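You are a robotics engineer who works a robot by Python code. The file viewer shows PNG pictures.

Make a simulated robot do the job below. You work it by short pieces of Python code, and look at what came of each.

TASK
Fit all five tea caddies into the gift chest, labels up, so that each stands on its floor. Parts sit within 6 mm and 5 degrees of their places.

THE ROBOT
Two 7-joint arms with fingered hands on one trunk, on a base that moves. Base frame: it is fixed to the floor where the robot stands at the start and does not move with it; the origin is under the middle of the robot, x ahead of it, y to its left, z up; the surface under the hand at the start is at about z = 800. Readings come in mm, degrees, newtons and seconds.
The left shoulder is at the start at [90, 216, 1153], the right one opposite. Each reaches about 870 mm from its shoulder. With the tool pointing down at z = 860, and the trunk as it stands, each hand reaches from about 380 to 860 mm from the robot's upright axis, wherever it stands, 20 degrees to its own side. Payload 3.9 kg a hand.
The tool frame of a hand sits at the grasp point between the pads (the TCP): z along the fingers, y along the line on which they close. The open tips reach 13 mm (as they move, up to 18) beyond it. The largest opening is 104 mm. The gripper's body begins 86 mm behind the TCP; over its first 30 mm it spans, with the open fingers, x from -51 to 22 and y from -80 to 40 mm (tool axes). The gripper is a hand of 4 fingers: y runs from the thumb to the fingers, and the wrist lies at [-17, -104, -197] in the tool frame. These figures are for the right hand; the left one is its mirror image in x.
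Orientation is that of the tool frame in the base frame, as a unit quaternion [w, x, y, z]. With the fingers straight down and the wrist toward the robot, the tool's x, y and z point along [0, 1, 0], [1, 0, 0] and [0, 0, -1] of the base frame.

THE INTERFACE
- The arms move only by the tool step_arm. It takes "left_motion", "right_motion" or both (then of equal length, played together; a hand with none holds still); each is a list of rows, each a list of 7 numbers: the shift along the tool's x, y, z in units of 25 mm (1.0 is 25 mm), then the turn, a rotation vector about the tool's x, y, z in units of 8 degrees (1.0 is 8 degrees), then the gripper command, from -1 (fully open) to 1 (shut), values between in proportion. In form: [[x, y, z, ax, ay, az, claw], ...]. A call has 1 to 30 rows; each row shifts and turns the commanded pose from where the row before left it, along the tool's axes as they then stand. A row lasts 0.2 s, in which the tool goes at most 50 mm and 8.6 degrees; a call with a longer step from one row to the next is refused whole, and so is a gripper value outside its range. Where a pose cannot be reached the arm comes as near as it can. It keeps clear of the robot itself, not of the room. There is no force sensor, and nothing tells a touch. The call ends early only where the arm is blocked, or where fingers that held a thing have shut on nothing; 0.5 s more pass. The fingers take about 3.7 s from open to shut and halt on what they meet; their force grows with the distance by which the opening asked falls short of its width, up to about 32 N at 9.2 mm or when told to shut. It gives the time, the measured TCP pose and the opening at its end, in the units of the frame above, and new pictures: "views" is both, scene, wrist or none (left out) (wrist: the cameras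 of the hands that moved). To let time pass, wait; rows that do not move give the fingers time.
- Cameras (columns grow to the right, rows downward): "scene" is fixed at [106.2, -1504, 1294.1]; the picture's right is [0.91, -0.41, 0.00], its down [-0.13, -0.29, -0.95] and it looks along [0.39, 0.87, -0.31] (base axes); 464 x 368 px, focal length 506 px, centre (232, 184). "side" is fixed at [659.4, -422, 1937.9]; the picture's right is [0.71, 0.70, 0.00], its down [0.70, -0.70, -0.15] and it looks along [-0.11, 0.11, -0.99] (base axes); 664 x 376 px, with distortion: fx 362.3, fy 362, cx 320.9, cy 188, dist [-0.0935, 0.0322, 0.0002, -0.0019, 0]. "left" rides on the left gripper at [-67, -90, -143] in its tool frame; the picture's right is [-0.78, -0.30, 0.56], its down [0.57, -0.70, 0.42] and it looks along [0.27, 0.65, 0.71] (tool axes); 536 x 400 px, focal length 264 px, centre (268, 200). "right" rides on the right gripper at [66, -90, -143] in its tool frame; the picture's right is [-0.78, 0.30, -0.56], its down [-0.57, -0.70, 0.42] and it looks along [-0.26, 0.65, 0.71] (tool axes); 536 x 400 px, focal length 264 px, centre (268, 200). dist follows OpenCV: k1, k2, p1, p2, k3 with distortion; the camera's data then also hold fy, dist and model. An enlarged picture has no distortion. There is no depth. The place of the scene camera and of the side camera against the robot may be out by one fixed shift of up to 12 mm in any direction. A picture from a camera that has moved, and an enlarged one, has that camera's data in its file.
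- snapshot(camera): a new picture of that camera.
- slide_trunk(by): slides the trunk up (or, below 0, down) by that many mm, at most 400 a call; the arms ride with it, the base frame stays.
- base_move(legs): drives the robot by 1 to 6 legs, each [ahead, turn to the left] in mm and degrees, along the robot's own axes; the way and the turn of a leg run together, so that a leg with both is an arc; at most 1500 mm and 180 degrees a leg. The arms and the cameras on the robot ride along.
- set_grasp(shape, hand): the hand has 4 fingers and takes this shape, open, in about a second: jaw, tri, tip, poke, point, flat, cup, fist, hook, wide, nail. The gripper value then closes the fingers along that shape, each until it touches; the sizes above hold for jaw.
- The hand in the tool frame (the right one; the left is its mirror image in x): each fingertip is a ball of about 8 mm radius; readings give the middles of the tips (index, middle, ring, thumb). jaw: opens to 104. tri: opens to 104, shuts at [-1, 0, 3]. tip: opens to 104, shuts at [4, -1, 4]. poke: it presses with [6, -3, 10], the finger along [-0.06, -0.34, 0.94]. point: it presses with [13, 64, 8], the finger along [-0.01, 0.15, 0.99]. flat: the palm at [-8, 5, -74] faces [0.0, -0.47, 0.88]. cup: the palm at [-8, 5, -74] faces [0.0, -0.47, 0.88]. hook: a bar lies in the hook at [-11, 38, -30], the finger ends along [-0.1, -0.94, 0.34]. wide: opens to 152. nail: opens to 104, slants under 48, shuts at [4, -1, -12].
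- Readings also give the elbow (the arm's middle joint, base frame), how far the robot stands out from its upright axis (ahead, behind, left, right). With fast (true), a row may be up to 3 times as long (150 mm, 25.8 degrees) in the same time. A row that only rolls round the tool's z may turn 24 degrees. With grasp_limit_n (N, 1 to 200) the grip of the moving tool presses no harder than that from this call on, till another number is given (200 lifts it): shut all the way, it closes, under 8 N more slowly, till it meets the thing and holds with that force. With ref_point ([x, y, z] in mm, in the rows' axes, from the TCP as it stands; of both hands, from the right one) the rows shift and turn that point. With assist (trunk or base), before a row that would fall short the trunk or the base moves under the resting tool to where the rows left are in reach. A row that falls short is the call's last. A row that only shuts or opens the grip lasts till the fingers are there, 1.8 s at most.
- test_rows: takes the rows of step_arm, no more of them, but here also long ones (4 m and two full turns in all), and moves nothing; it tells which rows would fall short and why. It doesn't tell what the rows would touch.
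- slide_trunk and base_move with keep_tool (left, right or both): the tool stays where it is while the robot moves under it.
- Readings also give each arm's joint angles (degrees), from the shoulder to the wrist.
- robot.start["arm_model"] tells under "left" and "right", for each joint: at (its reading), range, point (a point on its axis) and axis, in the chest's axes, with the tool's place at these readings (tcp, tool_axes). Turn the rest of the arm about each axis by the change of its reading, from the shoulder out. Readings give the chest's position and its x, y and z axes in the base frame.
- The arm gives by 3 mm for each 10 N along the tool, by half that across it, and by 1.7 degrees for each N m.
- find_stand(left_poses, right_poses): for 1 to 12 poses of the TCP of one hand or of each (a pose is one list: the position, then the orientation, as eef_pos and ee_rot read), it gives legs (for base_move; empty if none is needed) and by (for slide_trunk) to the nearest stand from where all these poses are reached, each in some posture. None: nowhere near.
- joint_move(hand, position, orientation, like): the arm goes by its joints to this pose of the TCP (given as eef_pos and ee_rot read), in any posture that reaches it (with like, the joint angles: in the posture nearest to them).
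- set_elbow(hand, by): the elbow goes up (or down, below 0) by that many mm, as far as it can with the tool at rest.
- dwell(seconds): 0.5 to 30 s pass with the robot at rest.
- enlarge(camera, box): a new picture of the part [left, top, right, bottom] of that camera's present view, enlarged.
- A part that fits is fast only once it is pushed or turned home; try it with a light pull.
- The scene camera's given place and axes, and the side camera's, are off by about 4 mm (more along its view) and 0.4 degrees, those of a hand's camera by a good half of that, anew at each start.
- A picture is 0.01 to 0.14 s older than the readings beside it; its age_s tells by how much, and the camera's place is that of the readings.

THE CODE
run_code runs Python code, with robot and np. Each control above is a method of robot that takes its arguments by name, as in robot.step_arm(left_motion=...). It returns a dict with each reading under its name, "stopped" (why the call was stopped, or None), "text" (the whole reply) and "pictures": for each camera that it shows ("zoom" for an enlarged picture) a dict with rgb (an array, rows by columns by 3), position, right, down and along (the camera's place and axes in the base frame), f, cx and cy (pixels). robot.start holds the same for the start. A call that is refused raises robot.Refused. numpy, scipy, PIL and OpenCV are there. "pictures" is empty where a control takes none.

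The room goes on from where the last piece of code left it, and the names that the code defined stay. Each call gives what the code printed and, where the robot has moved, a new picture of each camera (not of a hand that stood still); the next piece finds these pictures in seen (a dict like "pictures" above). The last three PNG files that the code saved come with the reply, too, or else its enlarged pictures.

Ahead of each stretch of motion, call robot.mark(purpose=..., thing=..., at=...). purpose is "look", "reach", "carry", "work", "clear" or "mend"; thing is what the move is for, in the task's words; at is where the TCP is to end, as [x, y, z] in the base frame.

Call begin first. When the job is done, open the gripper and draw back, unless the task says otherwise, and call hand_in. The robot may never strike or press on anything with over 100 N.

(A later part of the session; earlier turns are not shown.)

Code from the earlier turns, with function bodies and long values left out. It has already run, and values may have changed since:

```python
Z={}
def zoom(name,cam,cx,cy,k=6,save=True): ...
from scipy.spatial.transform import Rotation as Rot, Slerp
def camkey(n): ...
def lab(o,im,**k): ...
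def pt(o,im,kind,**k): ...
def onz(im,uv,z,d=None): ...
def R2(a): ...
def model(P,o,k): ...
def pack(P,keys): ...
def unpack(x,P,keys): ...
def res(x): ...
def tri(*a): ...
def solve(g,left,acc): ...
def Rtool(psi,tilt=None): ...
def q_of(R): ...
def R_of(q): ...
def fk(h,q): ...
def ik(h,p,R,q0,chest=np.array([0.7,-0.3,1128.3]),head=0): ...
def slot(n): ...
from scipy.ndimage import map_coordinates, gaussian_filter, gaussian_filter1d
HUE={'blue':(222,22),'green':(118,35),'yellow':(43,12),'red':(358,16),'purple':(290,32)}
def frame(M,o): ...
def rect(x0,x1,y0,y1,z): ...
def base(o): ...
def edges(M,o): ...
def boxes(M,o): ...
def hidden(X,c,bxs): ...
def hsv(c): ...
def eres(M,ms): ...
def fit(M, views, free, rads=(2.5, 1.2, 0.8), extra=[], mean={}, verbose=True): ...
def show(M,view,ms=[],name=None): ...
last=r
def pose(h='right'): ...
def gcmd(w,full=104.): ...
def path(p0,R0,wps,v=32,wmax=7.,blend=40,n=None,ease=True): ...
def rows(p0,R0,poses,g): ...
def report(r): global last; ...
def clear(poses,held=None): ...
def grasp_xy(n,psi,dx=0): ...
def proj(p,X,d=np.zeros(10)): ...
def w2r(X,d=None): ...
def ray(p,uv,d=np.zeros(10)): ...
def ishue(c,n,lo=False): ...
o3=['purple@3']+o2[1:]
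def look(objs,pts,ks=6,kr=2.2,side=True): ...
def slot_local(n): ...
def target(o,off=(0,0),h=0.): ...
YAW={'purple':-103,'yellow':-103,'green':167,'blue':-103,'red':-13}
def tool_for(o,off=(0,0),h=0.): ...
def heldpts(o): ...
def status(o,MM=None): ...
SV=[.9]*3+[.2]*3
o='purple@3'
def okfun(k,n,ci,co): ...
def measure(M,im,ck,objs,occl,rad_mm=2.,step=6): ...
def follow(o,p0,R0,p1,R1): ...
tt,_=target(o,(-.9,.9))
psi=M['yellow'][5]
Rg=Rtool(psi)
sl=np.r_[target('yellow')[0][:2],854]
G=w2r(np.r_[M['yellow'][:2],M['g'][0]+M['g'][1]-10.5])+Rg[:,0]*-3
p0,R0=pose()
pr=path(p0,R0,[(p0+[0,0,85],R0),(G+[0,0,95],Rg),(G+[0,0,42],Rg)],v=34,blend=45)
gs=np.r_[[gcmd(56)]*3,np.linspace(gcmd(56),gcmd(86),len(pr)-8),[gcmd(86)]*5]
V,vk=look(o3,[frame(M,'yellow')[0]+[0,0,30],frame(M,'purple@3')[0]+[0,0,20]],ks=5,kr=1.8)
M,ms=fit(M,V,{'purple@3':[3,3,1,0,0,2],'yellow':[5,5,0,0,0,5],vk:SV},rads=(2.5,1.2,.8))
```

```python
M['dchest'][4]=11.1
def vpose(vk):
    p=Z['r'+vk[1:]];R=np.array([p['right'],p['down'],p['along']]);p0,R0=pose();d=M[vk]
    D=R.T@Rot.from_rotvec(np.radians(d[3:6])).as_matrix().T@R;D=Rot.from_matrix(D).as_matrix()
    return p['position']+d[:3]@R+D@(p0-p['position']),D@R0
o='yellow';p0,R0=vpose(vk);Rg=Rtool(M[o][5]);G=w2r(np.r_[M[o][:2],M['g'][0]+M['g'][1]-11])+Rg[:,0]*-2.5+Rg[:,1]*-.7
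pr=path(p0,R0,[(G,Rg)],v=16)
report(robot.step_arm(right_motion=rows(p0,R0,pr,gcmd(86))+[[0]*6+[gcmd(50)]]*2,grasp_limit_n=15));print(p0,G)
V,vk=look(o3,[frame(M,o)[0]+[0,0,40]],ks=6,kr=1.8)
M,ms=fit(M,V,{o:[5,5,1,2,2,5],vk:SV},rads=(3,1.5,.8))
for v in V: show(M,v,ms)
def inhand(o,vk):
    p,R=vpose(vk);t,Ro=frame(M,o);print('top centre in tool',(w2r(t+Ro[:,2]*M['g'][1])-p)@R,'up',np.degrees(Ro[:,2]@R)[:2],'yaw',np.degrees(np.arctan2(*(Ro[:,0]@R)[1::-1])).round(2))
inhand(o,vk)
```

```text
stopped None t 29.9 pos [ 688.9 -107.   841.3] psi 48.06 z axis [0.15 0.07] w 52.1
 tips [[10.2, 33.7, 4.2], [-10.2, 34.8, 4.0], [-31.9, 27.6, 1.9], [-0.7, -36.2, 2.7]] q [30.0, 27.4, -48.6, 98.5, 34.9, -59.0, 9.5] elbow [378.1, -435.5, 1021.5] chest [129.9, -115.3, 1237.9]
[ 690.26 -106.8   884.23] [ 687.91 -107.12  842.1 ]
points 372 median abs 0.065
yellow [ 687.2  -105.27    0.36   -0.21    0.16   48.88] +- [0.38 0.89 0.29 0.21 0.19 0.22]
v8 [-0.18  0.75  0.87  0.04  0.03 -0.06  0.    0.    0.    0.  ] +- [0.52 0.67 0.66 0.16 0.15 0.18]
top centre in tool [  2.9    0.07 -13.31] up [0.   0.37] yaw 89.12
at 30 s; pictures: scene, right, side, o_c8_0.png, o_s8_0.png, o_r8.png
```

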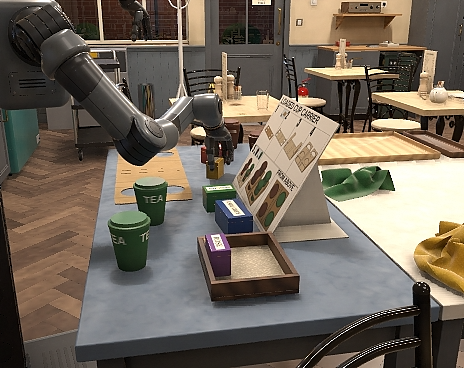

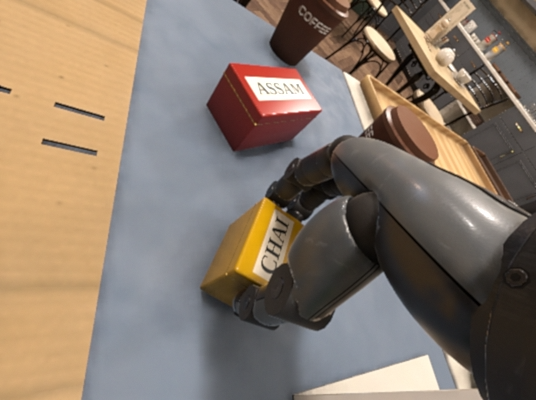

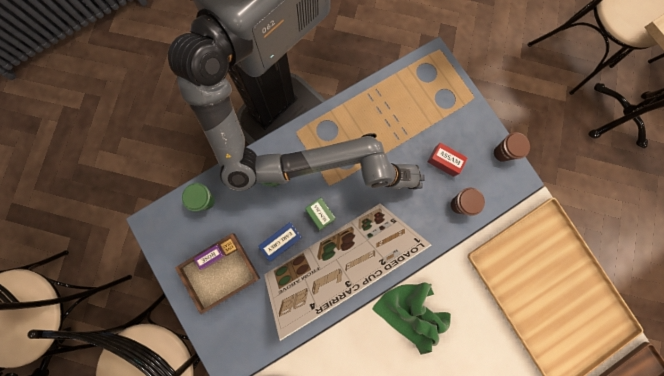

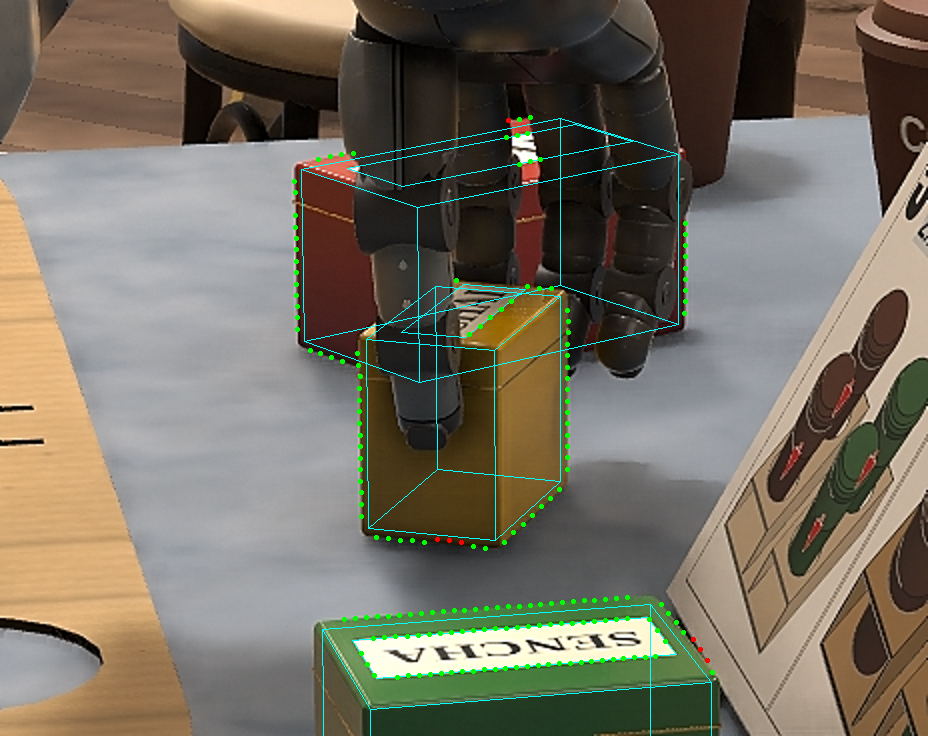

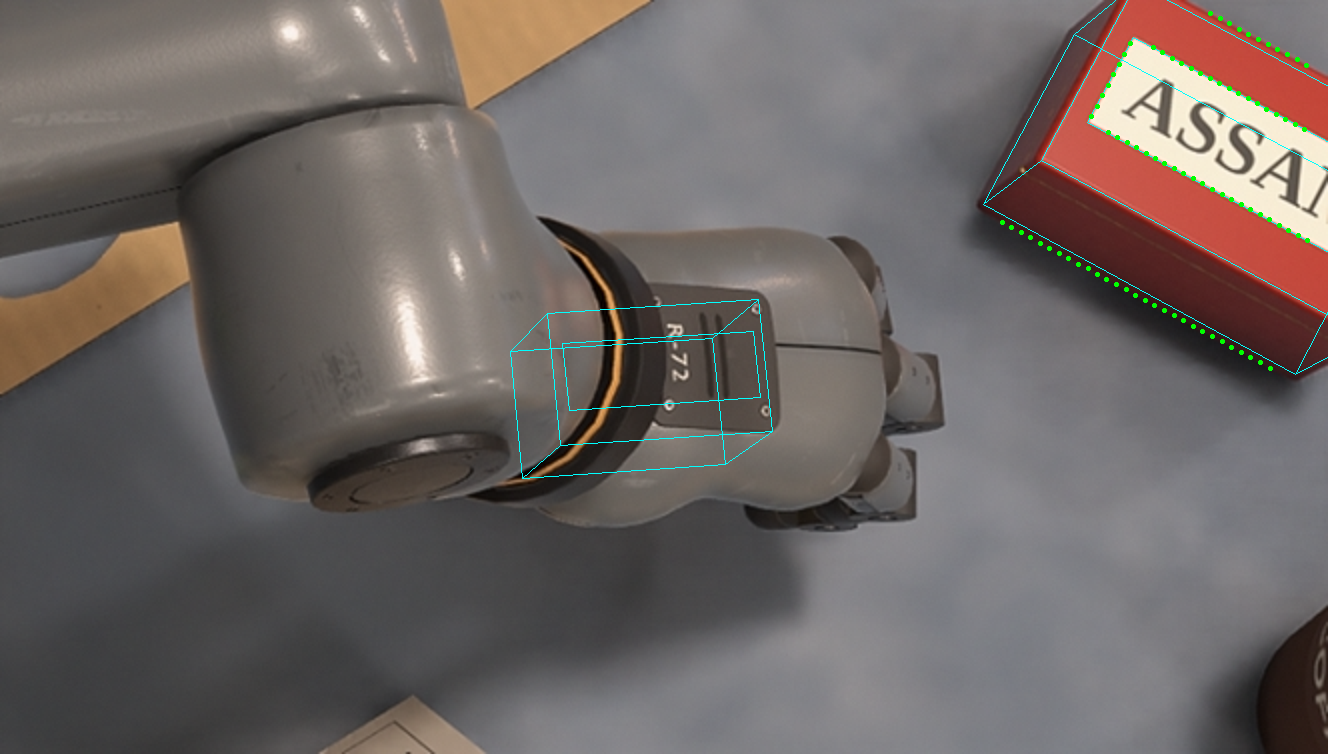

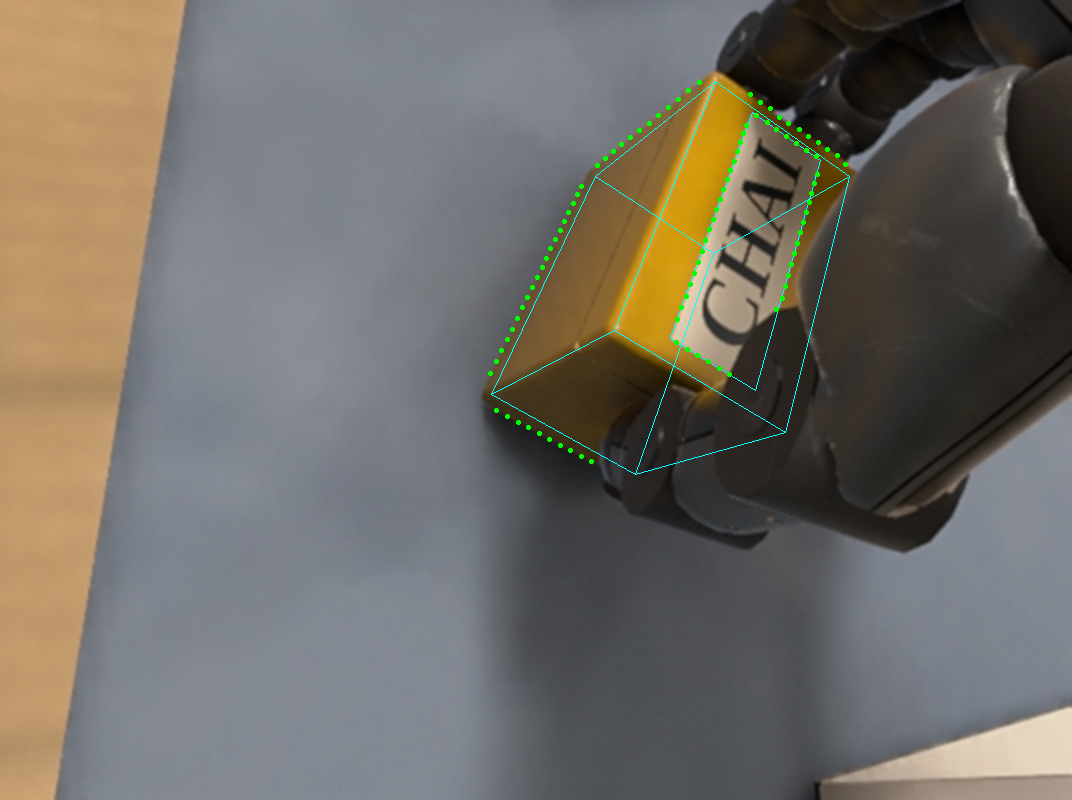

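```python
p0,R0=pose();p1,R1=tool_for(o,(7,0),10);zc=p0[2]+90
pr=path(p0,R0,[((p0[0],p0[1],zc),R0),((p1[0]+8,p1[1],zc),R1),(p1,R1)],v=30,blend=35)
print(len(pr),clear(pr,heldpts(o)))
rr=rows(p0,R0,pr,gcmd(50));t=robot.test_rows(right_motion=rr)['text'];print(t)
if 'short' not in t:
    robot.mark(purpose='carry',thing='CHAI tea caddy',at=[float(v) for v in tool_for(o)[0]])
    report(robot.step_arm(right_motion=rr));print(p1);follow(o,p0,R0,p1,R1);status(o)
    V,vk=look(o3,[frame(M,o)[0]+[0,0,20]],ks=5,kr=1.6)
    M,ms=fit(M,V,{o:[5,5,5,3,3,3],vk:SV},rads=(4,2,.8));status(o);inhand(o,vk)
    for v in V: show(M,v,ms)
```

```text
29 [66. 71. 80. 84. 79. 69. 58. 46. 45. 47. 49. 51. 54. 56. 58. 61. 63. 65. 68. 70. 73. 75. 78. 81. 88. 92. 86. 81. 78.]
every row is in reach
right fingertips at the last pose, as now bent (base frame): [[502.0, -673.0, 862.0], [523.0, -677.0, 862.0], [542.0, -689.0, 865.0], [496.0, -743.0, 863.0]]
stopped None t 36.2 pos [ 502.8 -709.5  867.1] psi 75.86 z axis [-0.11  0.01] w 53.0
 tips [[10.2, 33.7, 4.2], [-10.2, 34.8, 4.0], [-31.9, 27.6, 1.9], [0.8, -36.3, 2.4]] q [-5.0, 66.8, 11.2, 69.9, 102.8, -93.9, -99.4] elbow [216.9, -602.8, 1123.7] chest [131.1, -116.3, 1237.4]
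[ 501.02 -706.47  862.04]
yellow off [ 7. -0.] h 10.00 yaw 0.00 lean [-0.  0.] x [-22.3   16.33] y [-29.39  29.39]
points 810 median abs 0.126
yellow [ 501.35 -709.14   25.28   -0.85   -0.93   76.33] +- [0.16 0.27 0.2  0.2  0.18 0.23]
v9 [ 0.57  1.72  0.46 -0.06  0.05 -0.02  0.    0.    0.    0.  ] +- [0.37 0.29 0.2  0.08 0.11 0.07]
yellow off [10.52 -2.88] h 14.18 yaw -0.11 lean [-1.1   0.61] x [-18.83  19.9 ] y [-32.31  26.54]
top centre in tool [  3.73   0.71 -12.04] up [1.29 0.6 ] yaw 89.58
at 36 s; pictures: scene, right, side, o_c9_0.png, o_s9_0.png, o_r9.png
```

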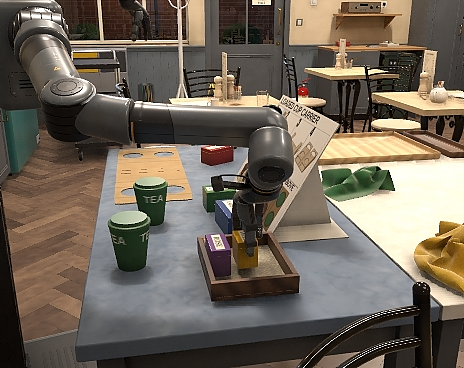

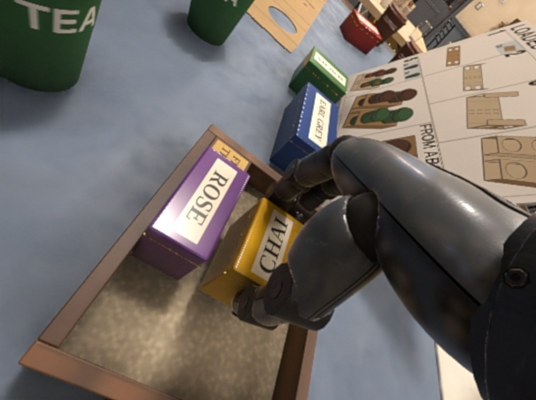

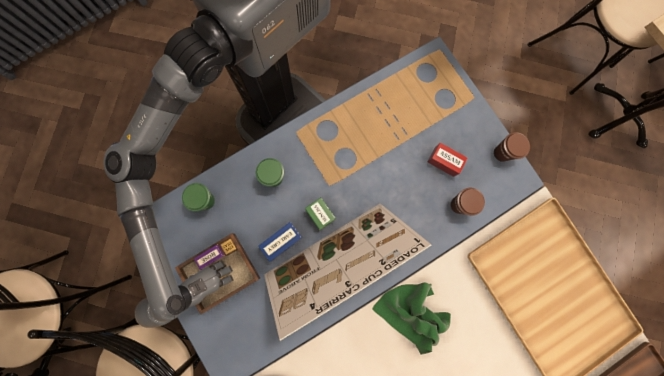

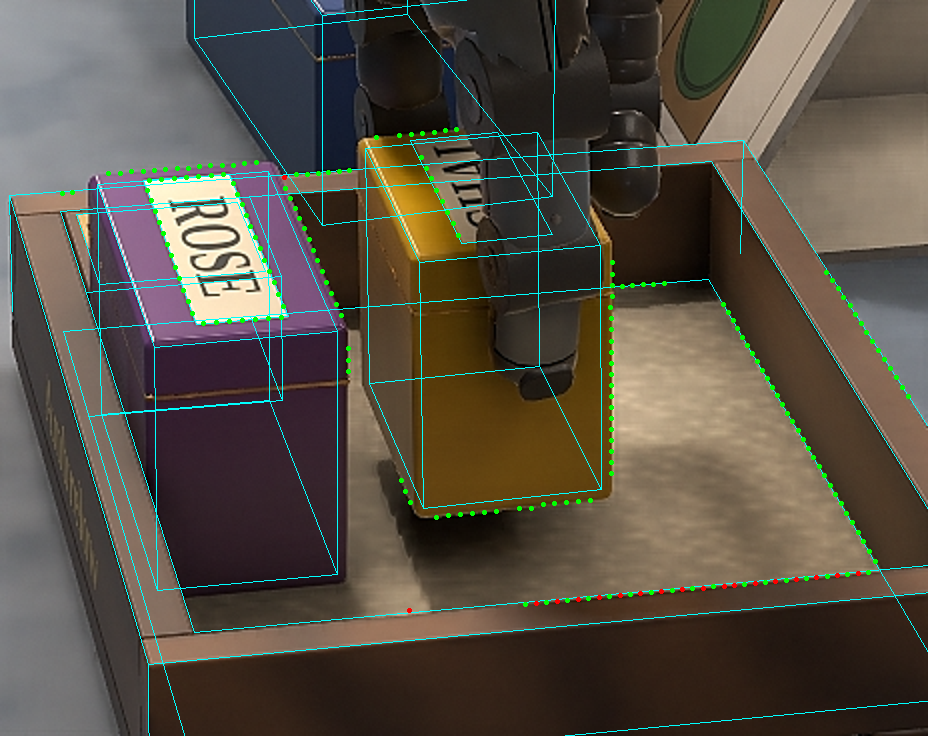

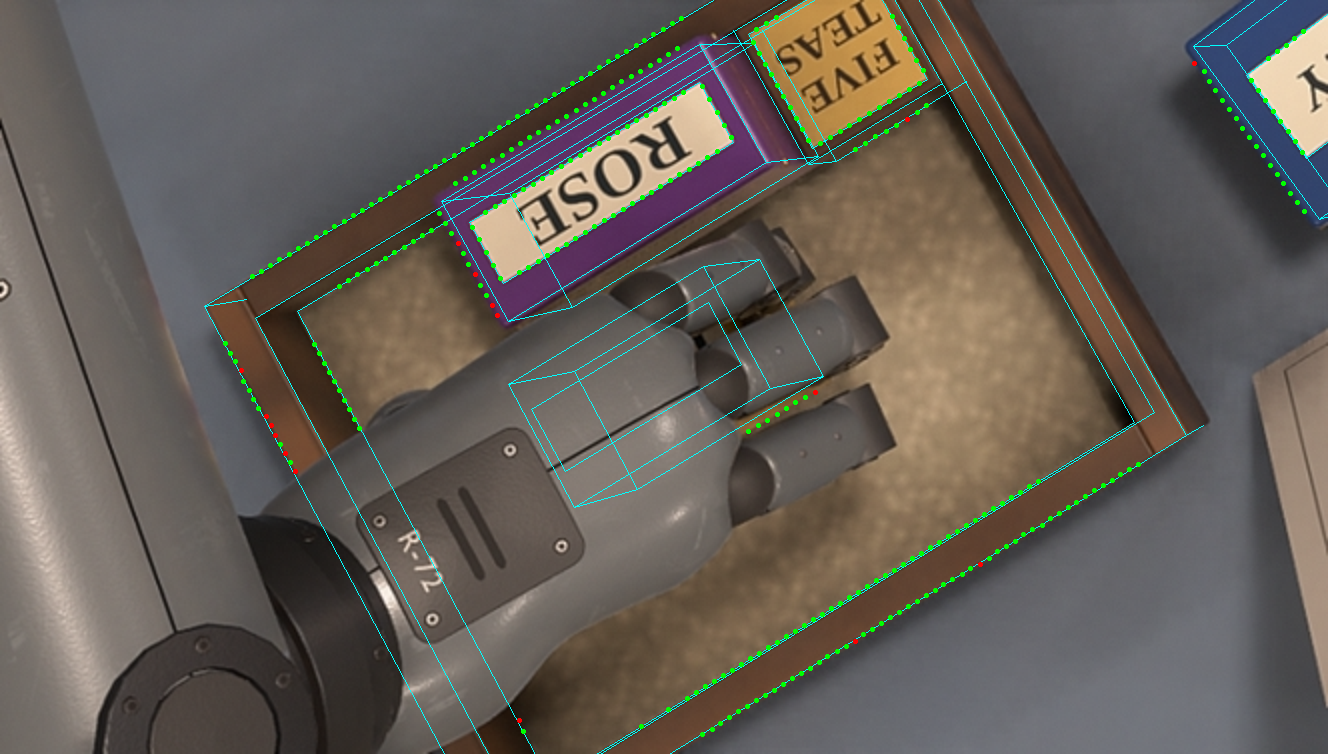

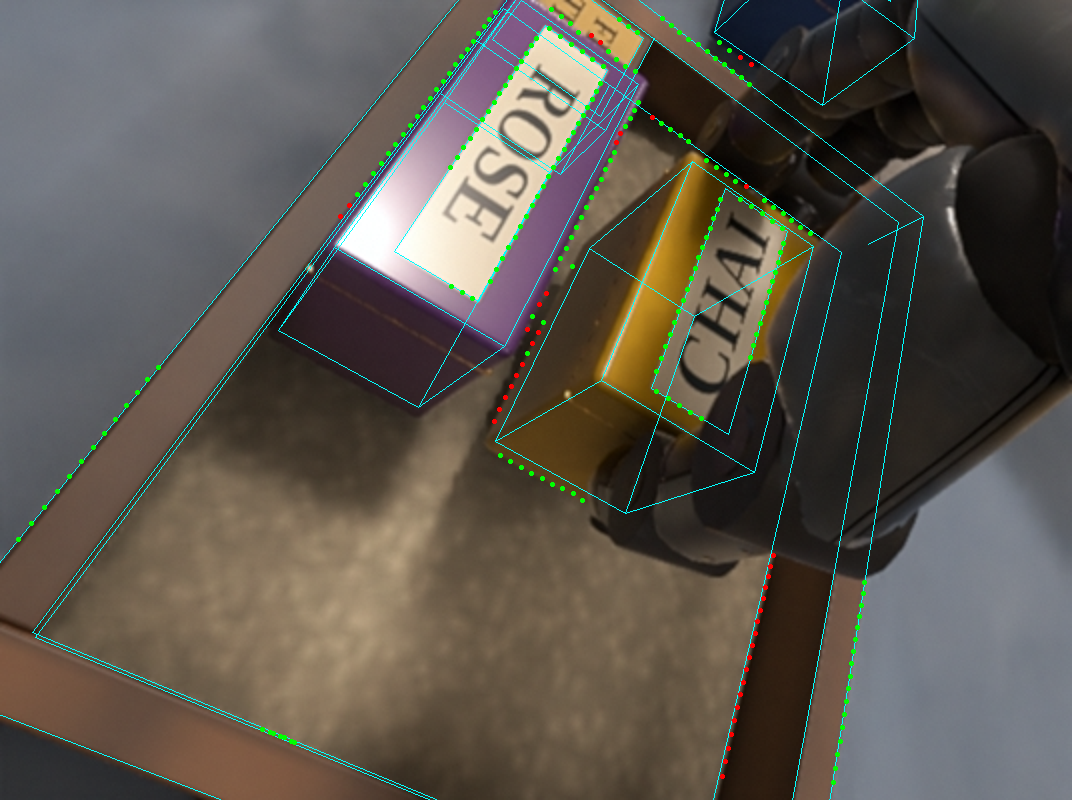

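```python
def nudge(o,off,h,g,n=2,objs=None,shw=(0,2),kr=1.6,rads=(4,2,.8)):
    global M,V,vk,ms
    p0,R0=pose();p1,R1=tool_for(o,off,h)
    report(robot.step_arm(right_motion=rows(p0,R0,path(p0,R0,[(p1,R1)],n=n),g)));print('aim',p1);follow(o,p0,R0,p1,R1)
    V,vk=look(o3,[frame(M,o)[0]+[0,0,20]],ks=5,kr=kr)
    M,ms=fit(M,V,{o:[3,3,3,2,2,2],vk:SV},rads=rads);status(o);inhand(o,vk)
    for i in shw: show(M,V[i],ms)
nudge(o,(3.5,0),5,gcmd(50))
```

```text
stopped None t 37.0 pos [ 497.1 -703.5  857.1] psi 75.86 z axis [-0.68  1.01] w 53.1
 tips [[10.2, 33.7, 4.2], [-10.2, 34.8, 4.0], [-31.9, 27.6, 1.9], [-1.3, -36.0, 2.9]] q [-5.3, 65.9, 10.8, 69.7, 102.7, -94.0, -99.6] elbow [216.1, -604.4, 1122.6] chest [131.2, -116.5, 1237.4]
aim [ 497.36 -705.7   857.89]
points 800 median abs 0.1
yellow [ 495.51 -703.58   15.03    0.36    0.46   76.96] +- [0.22 0.28 0.21 0.21 0.22 0.23]
v10 [ 0.04  1.46 -0.05  0.04 -0.15  0.03  0.    0.    0.    0.  ] +- [0.35 0.26 0.23 0.08 0.11 0.07]
yellow off [3.54 1.15] h 3.93 yaw 0.52 lean [ 0.53 -0.24] x [-26.02  13.14] y [-28.42  30.72]
top centre in tool [  2.28  -0.03 -11.36] up [0.24 0.62] yaw 88.85
at 37 s; pictures: scene, right, side, o_c10_0.png, o_r10.png
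```

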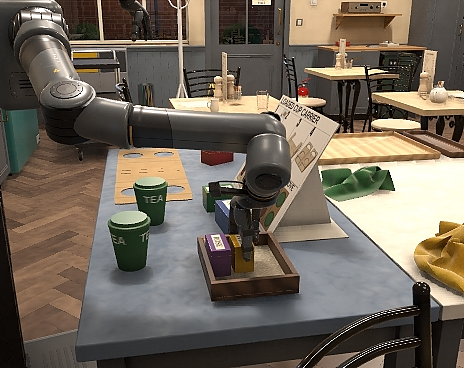

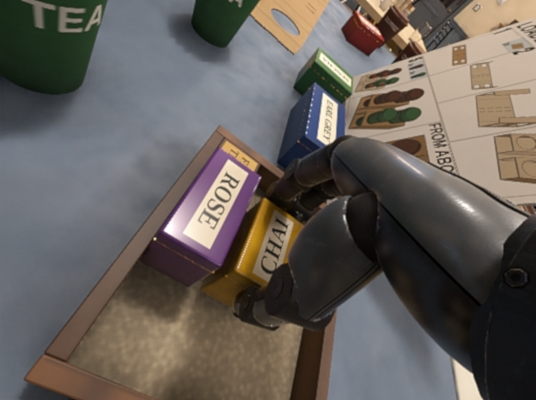

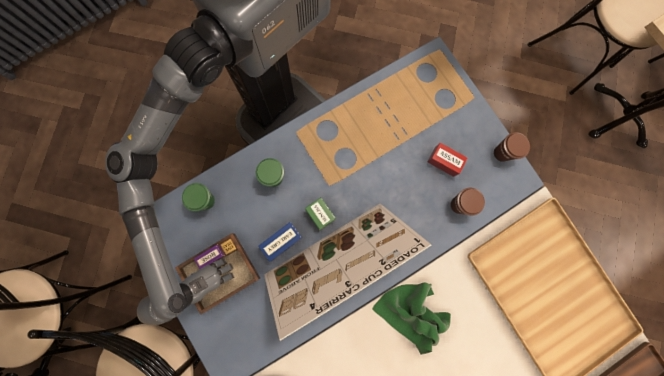

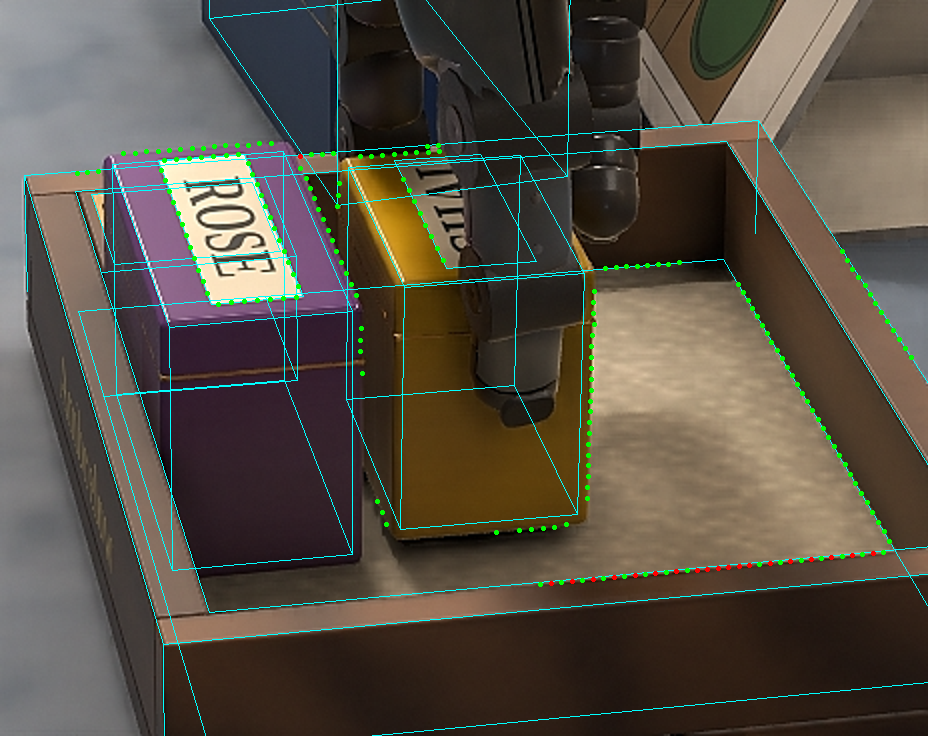

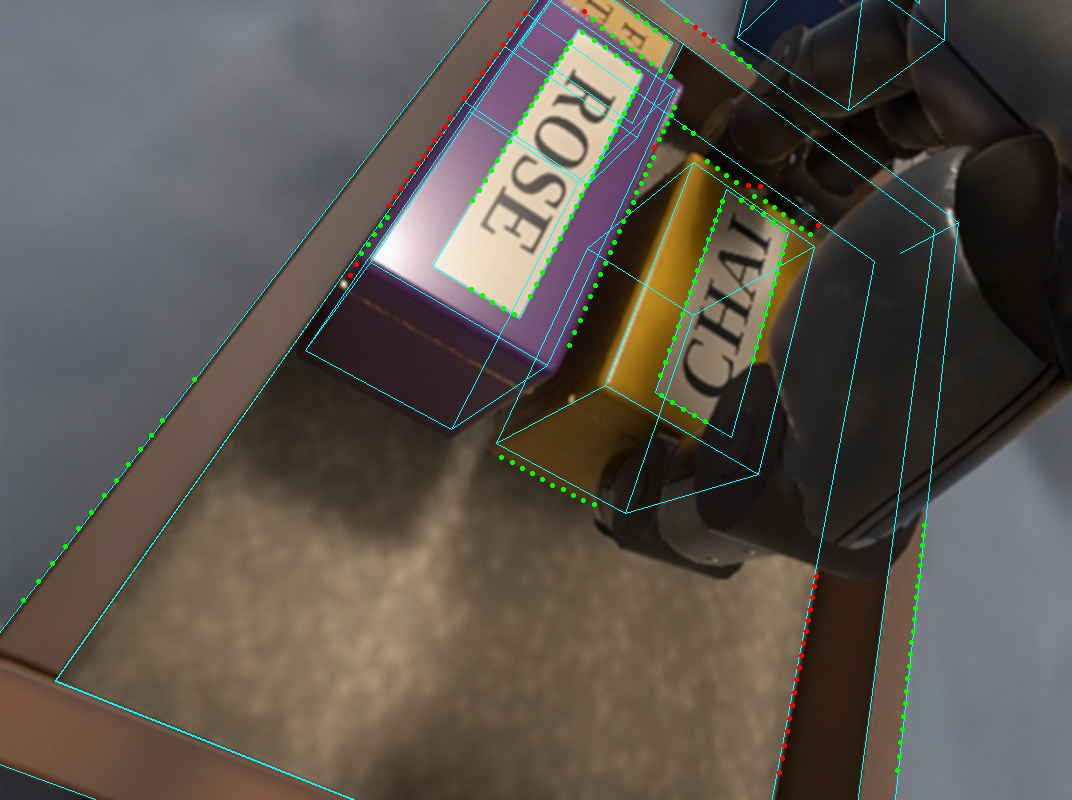

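```python
M[o][3:5]*=.7
p0,R0=pose();p1,R1=tool_for(o,(-1.3,0),1.8);p2,_=tool_for(o,(-1.3,0),-0.2)
report(robot.step_arm(right_motion=rows(p0,R0,[(p1,R1),(p2,R1)],gcmd(50))));follow(o,p0,R0,p2,R1)
V,vk=look(o3,[frame(M,o)[0]+[0,0,20]],ks=5,kr=1.6)
M,ms=fit(M,V,{o:[3,3,1,.7,.7,2],vk:SV,'purple@3':[1,1,0,0,0,1]},rads=(2.5,1.2,.8));status(o);status('purple@3');inhand(o,vk)
for i in(0,2): show(M,V[i],ms)
```

```text
stopped None t 37.8 pos [ 492.5 -703.3  852.4] psi 75.4 z axis [-0.68  1.01] w 52.9
 tips [[10.2, 33.7, 4.2], [-10.2, 34.8, 4.0], [-31.9, 27.6, 1.9], [-0.2, -36.7, 2.0]] q [-6.5, 65.6, 11.3, 70.2, 102.8, -93.3, -99.6] elbow [212.1, -604.1, 1121.2] chest [131.2, -116.2, 1237.4]
points 777 median abs 0.087
yellow [ 490.62 -703.51   11.1     0.1     0.02   76.24] +- [0.17 0.27 0.2  0.19 0.18 0.22]
v11 [ 0.22  1.53  0.45 -0.01  0.04 -0.04  0.    0.    0.    0.  ] +- [0.37 0.26 0.25 0.08 0.11 0.07]
purple@3 [ 454.55 -684.35   11.03    0.      0.   -103.32] +- [0.04 0.07 0.11]
yellow off [-1.23  0.08] h -0.00 yaw -0.20 lean [ 0.04 -0.09] x [-30.64   8.2 ] y [-29.38  29.54]
purple@3 off [-0.84  0.26] h -0.07 yaw 0.24 lean [0. 0.] x [-70.24 -31.29] y [-29.08  49.56]
top centre in tool [  2.77  -0.36 -12.7 ] up [0.93 0.72] yaw 89.17
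at 38 s; pictures: scene, right, side, o_c11_0.png, o_r11.png
```

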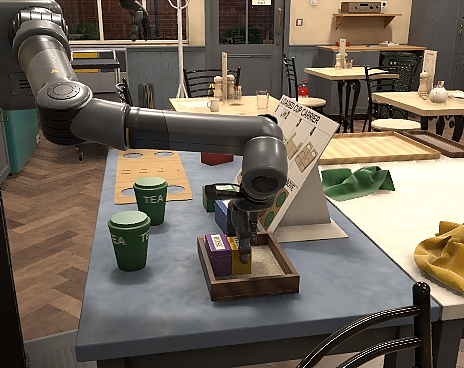

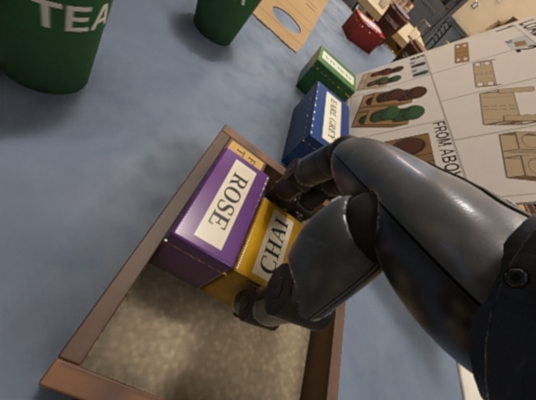

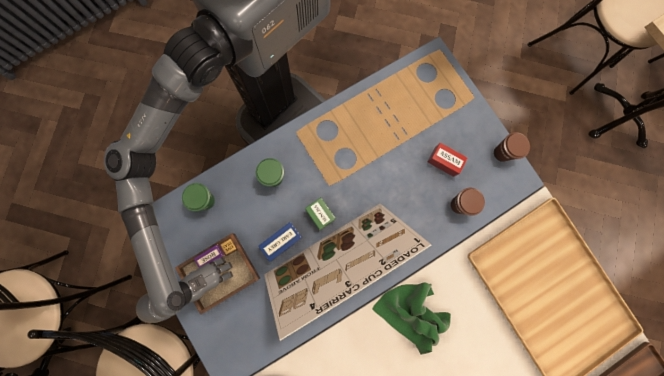

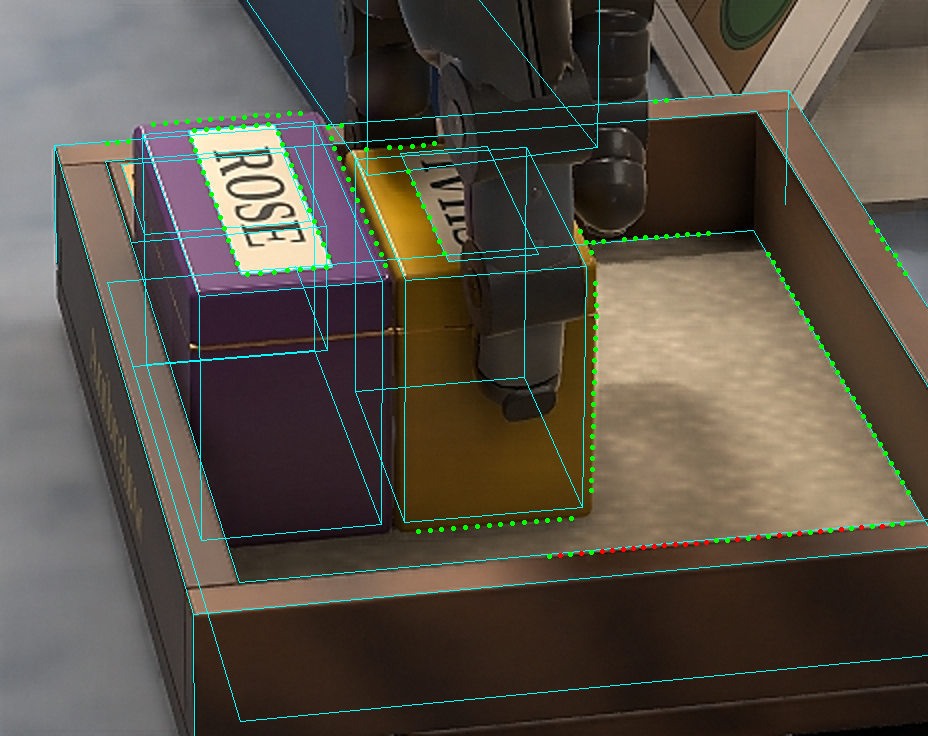

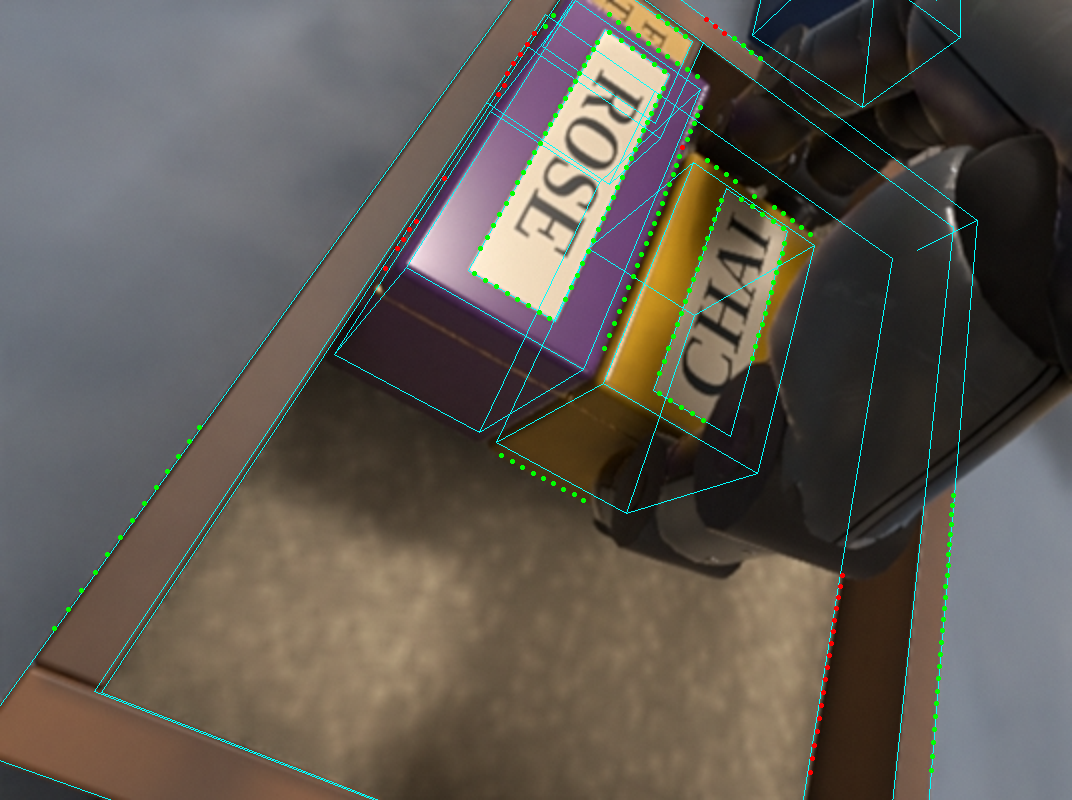

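```python
p0,R0=pose();Rg=Rtool(M['green'][5]-180);G=w2r(np.r_[M['green'][:2],M['g'][0]+M['g'][1]-9.5])+Rg[:,0]*8.5
pr=path(p0,R0,[(p0+[2,0,70],R0),(G+[-5,0,85],Rg),(G+[0,0,40],Rg)],v=32,blend=35)
print(len(pr),clear(pr),clear([(G,Rg)]))
gs=np.r_[[gcmd(73)]*3,np.linspace(gcmd(73),-1,len(pr)-7),[-1]*4]
t=robot.test_rows(right_motion=rows(p0,R0,pr+[(G,Rg)],0))['text'];print(t)
if 'short' not in t and clear(pr).min()>20:
    robot.mark(purpose='clear',thing='CHAI tea caddy',at=[float(v) for v in p0+[0,0,70]])
    report(robot.step_arm(right_motion=[[0]*6+[gcmd(73)]]))
    robot.mark(purpose='reach',thing='SENCHA tea caddy',at=[float(v) for v in G])
    report(robot.step_arm(right_motion=rows(p0,R0,pr,gs)));print(G)
    V,vk=look(o3,[frame(M,'green')[0]+[0,0,40],frame(M,'yellow')[0]+[0,0,20]],ks=5,kr=1.8)
    M['yellow'][2:5]=[M['dchest'][4],0,0]
    M,ms=fit(M,V,{'purple@3':[3,3,1,0,0,2],'yellow':[3,3,1,0,0,2],'green':[5,5,0,0,0,5],vk:SV},rads=(2.5,1.2,.8));status('purple@3');status('yellow');inhand('green',vk)
    for i in(0,3,4): show(M,V[i],ms)
```

```text
18 [83. 91. 98. 93. 82. 76. 71. 67. 63. 61. 59. 59. 59. 60. 62. 54. 42. 36.] [16.]
every row is in reach
right fingertips at the last pose, as now bent (base frame): [[631.0, -349.0, 838.0], [629.0, -370.0, 839.0], [618.0, -389.0, 842.0], [561.0, -346.0, 839.0]]
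stopped None t 39.0 pos [ 492.4 -703.3  852.5] psi 75.4 z axis [-0.68  1.01] w 74.9
 tips [[10.9, 44.4, 4.5], [-10.4, 44.8, 3.4], [-33.9, 43.6, 0.8], [0.2, -45.9, 3.7]] q [-6.5, 65.6, 11.3, 70.2, 102.8, -93.4, -99.6] elbow [212.1, -604.1, 1121.2] chest [131.1, -116.2, 1237.4]
stopped None t 43.1 pos [ 596.1 -350.7  882.8] psi -9.98 z axis [-0.13 -0.56] w 97.8
 tips [[11.9, 57.5, 3.7], [-11.9, 60.4, 4.0], [-34.6, 60.3, 0.7], [0.6, -60.6, 1.2]] q [-4.9, 47.9, -28.7, 131.1, 6.6, -76.4, 57.9] elbow [205.4, -542.9, 1030.8] chest [131.2, -115.9, 1237.3]
[ 595.52 -351.87  843.6 ]
points 1080 median abs 0.082
purple@3 [ 454.57 -684.34   10.96    0.      0.   -103.31] +- [0.04 0.07 0.06 0.13]
yellow [ 490.55 -703.8    10.94    0.      0.     76.34] +- [0.04 0.06 0.06 0.14]
green [ 594.15 -359.85    0.      0.      0.    169.9 ] +- [0.2  0.21 0.26]
v12 [-0.58  0.48  0.04  0.06  0.12  0.04  0.    0.    0.    0.  ] +- [0.55 0.6  0.48 0.14 0.15 0.11]
purple@3 off [-0.83  0.27] h -0.14 yaw 0.25 lean [0. 0.] x [-70.24 -31.27] y [-29.07  49.58]
yellow off [-1.22 -0.22] h -0.16 yaw -0.10 lean [0. 0.] x [-30.57   8.16] y [-29.65  29.2 ]
top centre in tool [-9.89  0.41 28.99] up [-0.54 -0.16] yaw -89.84
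at 47 s; pictures: scene, right, side, o_c12_0.png, o_s12_1.png, o_r12.png
```

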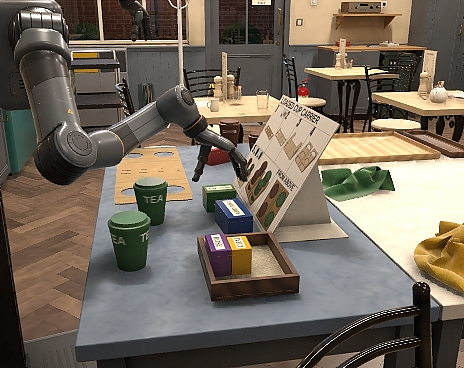

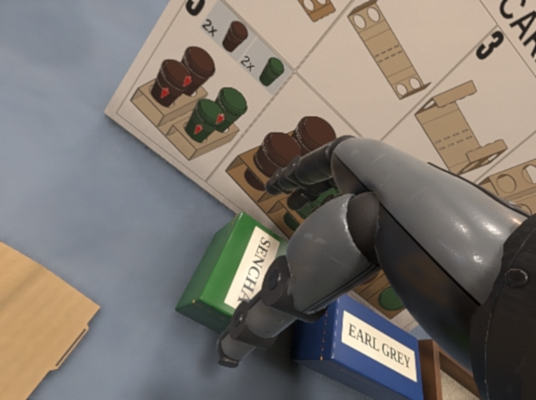

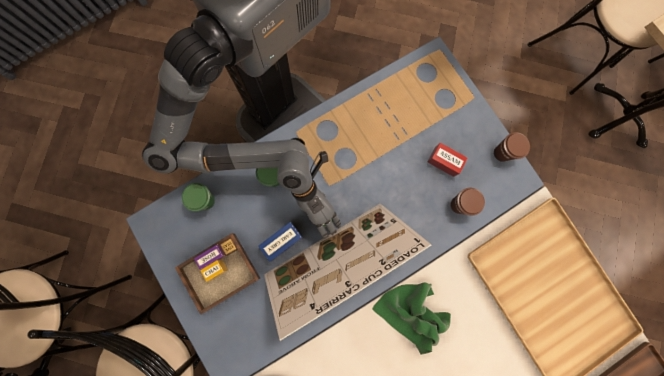

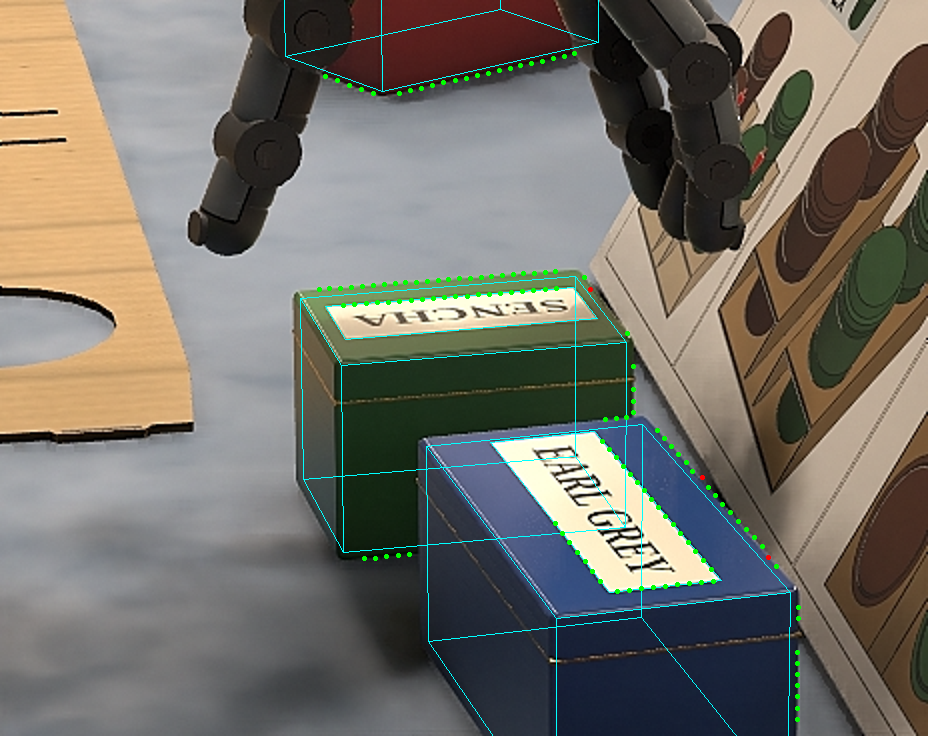

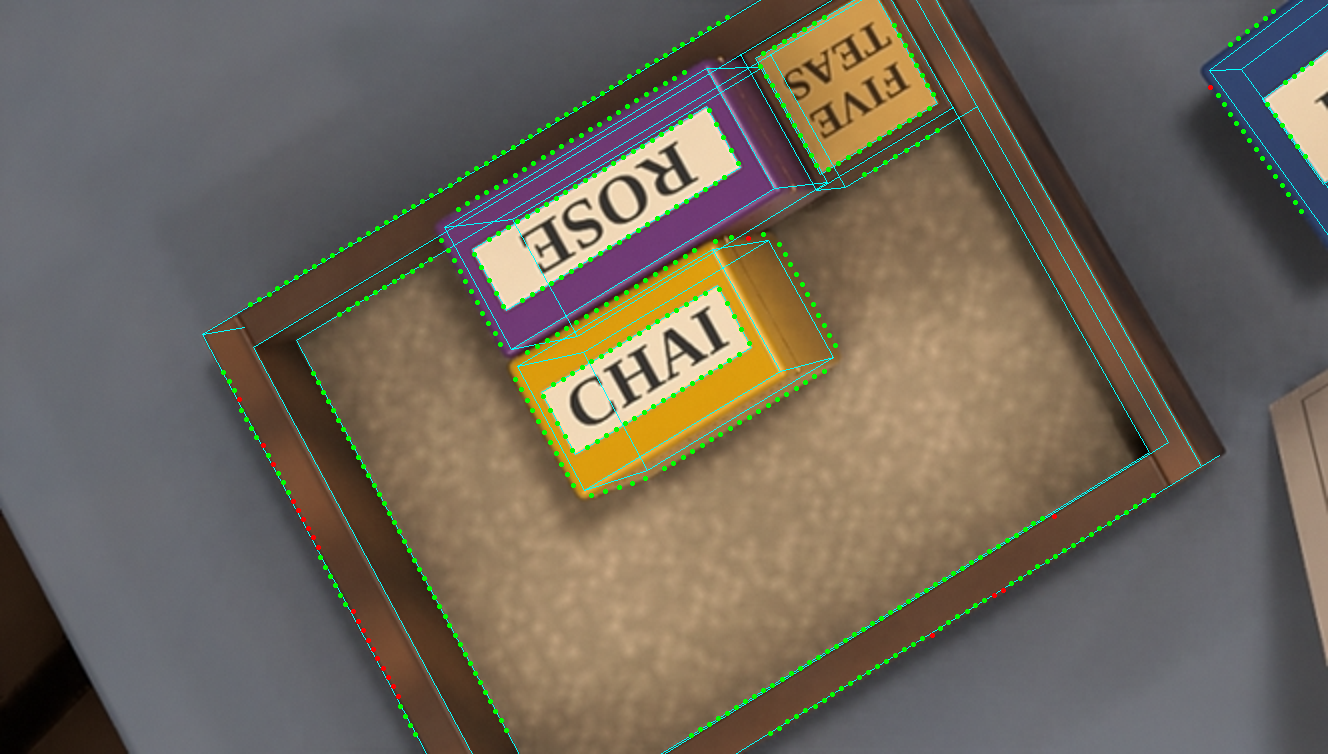

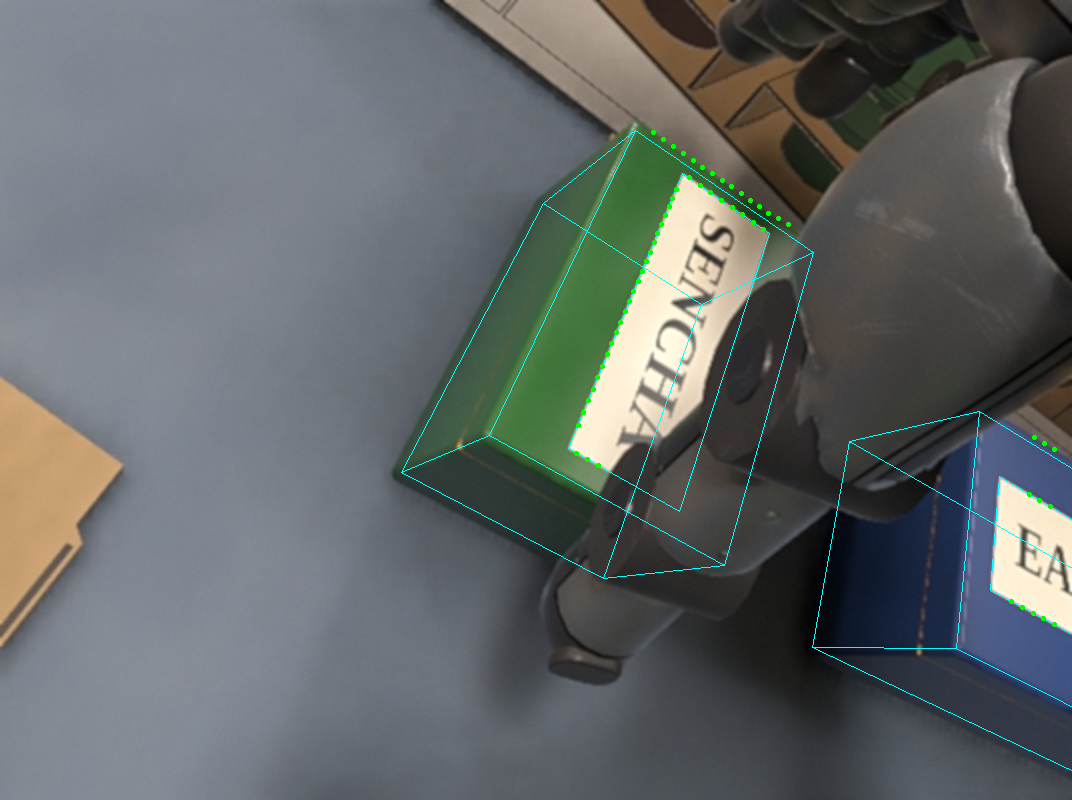

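```python
M['dchest'][4]=11.0
HUE['green']=(122,50)
def ishue(c,n,lo=False):
    h=hsv(c);th={'blue':.42,'yellow':.42,'green':.16}.get(n,.28)*np.where((h[:,2]>.45)&(n in('purple','red')),.55,1)
    if lo: th=th*(.55 if n!='yellow' else 1)
    return (np.abs((h[:,0]-HUE[n][0]+180)%360-180)<HUE[n][1])&(h[:,1]>th)
_ok=okfun
def okfun(k,n,ci,co):
    if k=='lab': return ishue(co,n,True)&(hsv(ci)[:,1]<.42)&(ci.min(1)>co.min(1)+20)&(ci[:,1]>ci[:,2]+2)&(ci[:,0]>ci[:,1]*.97)&(ci[:,0]<ci[:,1]*1.26)
    return _ok(k,n,ci,co)
o='green';p0,R0=vpose(vk);Rg=Rtool(M[o][5]-180+.5);G=w2r(np.r_[M[o][:2],M['g'][0]+M['g'][1]-9.5])+Rg[:,0]*8.5+Rg[:,1]*-.5
pr=path(p0,R0,[(G,Rg)],v=16)
report(robot.step_arm(right_motion=rows(p0,R0,pr,gcmd(99))+[[0]*6+[gcmd(70)]]*2,grasp_limit_n=15));print(p0,G)
V,vk=look(o3,[frame(M,o)[0]+[0,0,40]],ks=6,kr=1.6)
M,ms=fit(M,V,{o:[5,5,1,2,2,5],vk:SV},rads=(3,1.5,.8))
for i in(0,2): show(M,V[i],ms)
inhand(o,vk)
```

```text
stopped None t 51.0 pos [ 594.7 -354.2  845.9] psi -9.98 z axis [ 0.16 -0.01] w 76.0
 tips [[10.7, 44.1, 4.2], [-11.1, 45.5, 4.2], [-32.3, 43.6, 0.1], [0.0, -46.0, 3.1]] q [-6.9, 46.4, -30.6, 125.9, 3.2, -70.1, 58.6] elbow [194.0, -540.1, 1025.4] chest [131.0, -116.1, 1237.3]
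[ 595.42 -350.26  882.  ] [ 594.91 -351.85  843.6 ]
points 348 median abs 0.069
green [ 594.73 -360.33    0.07    0.11   -0.1   169.5 ] +- [0.21 0.3  0.12 0.21 0.21 0.25]
v13 [-0.29  0.37  0.57  0.03  0.07 -0.03  0.    0.    0.    0.  ] +- [0.61 0.57 0.38 0.15 0.15 0.18]
top centre in tool [-6.63  1.08 -8.16] up [-0.05  0.02] yaw -89.49
at 51 s; pictures: scene, right, side, o_c13_0.png, o_r13.png
```

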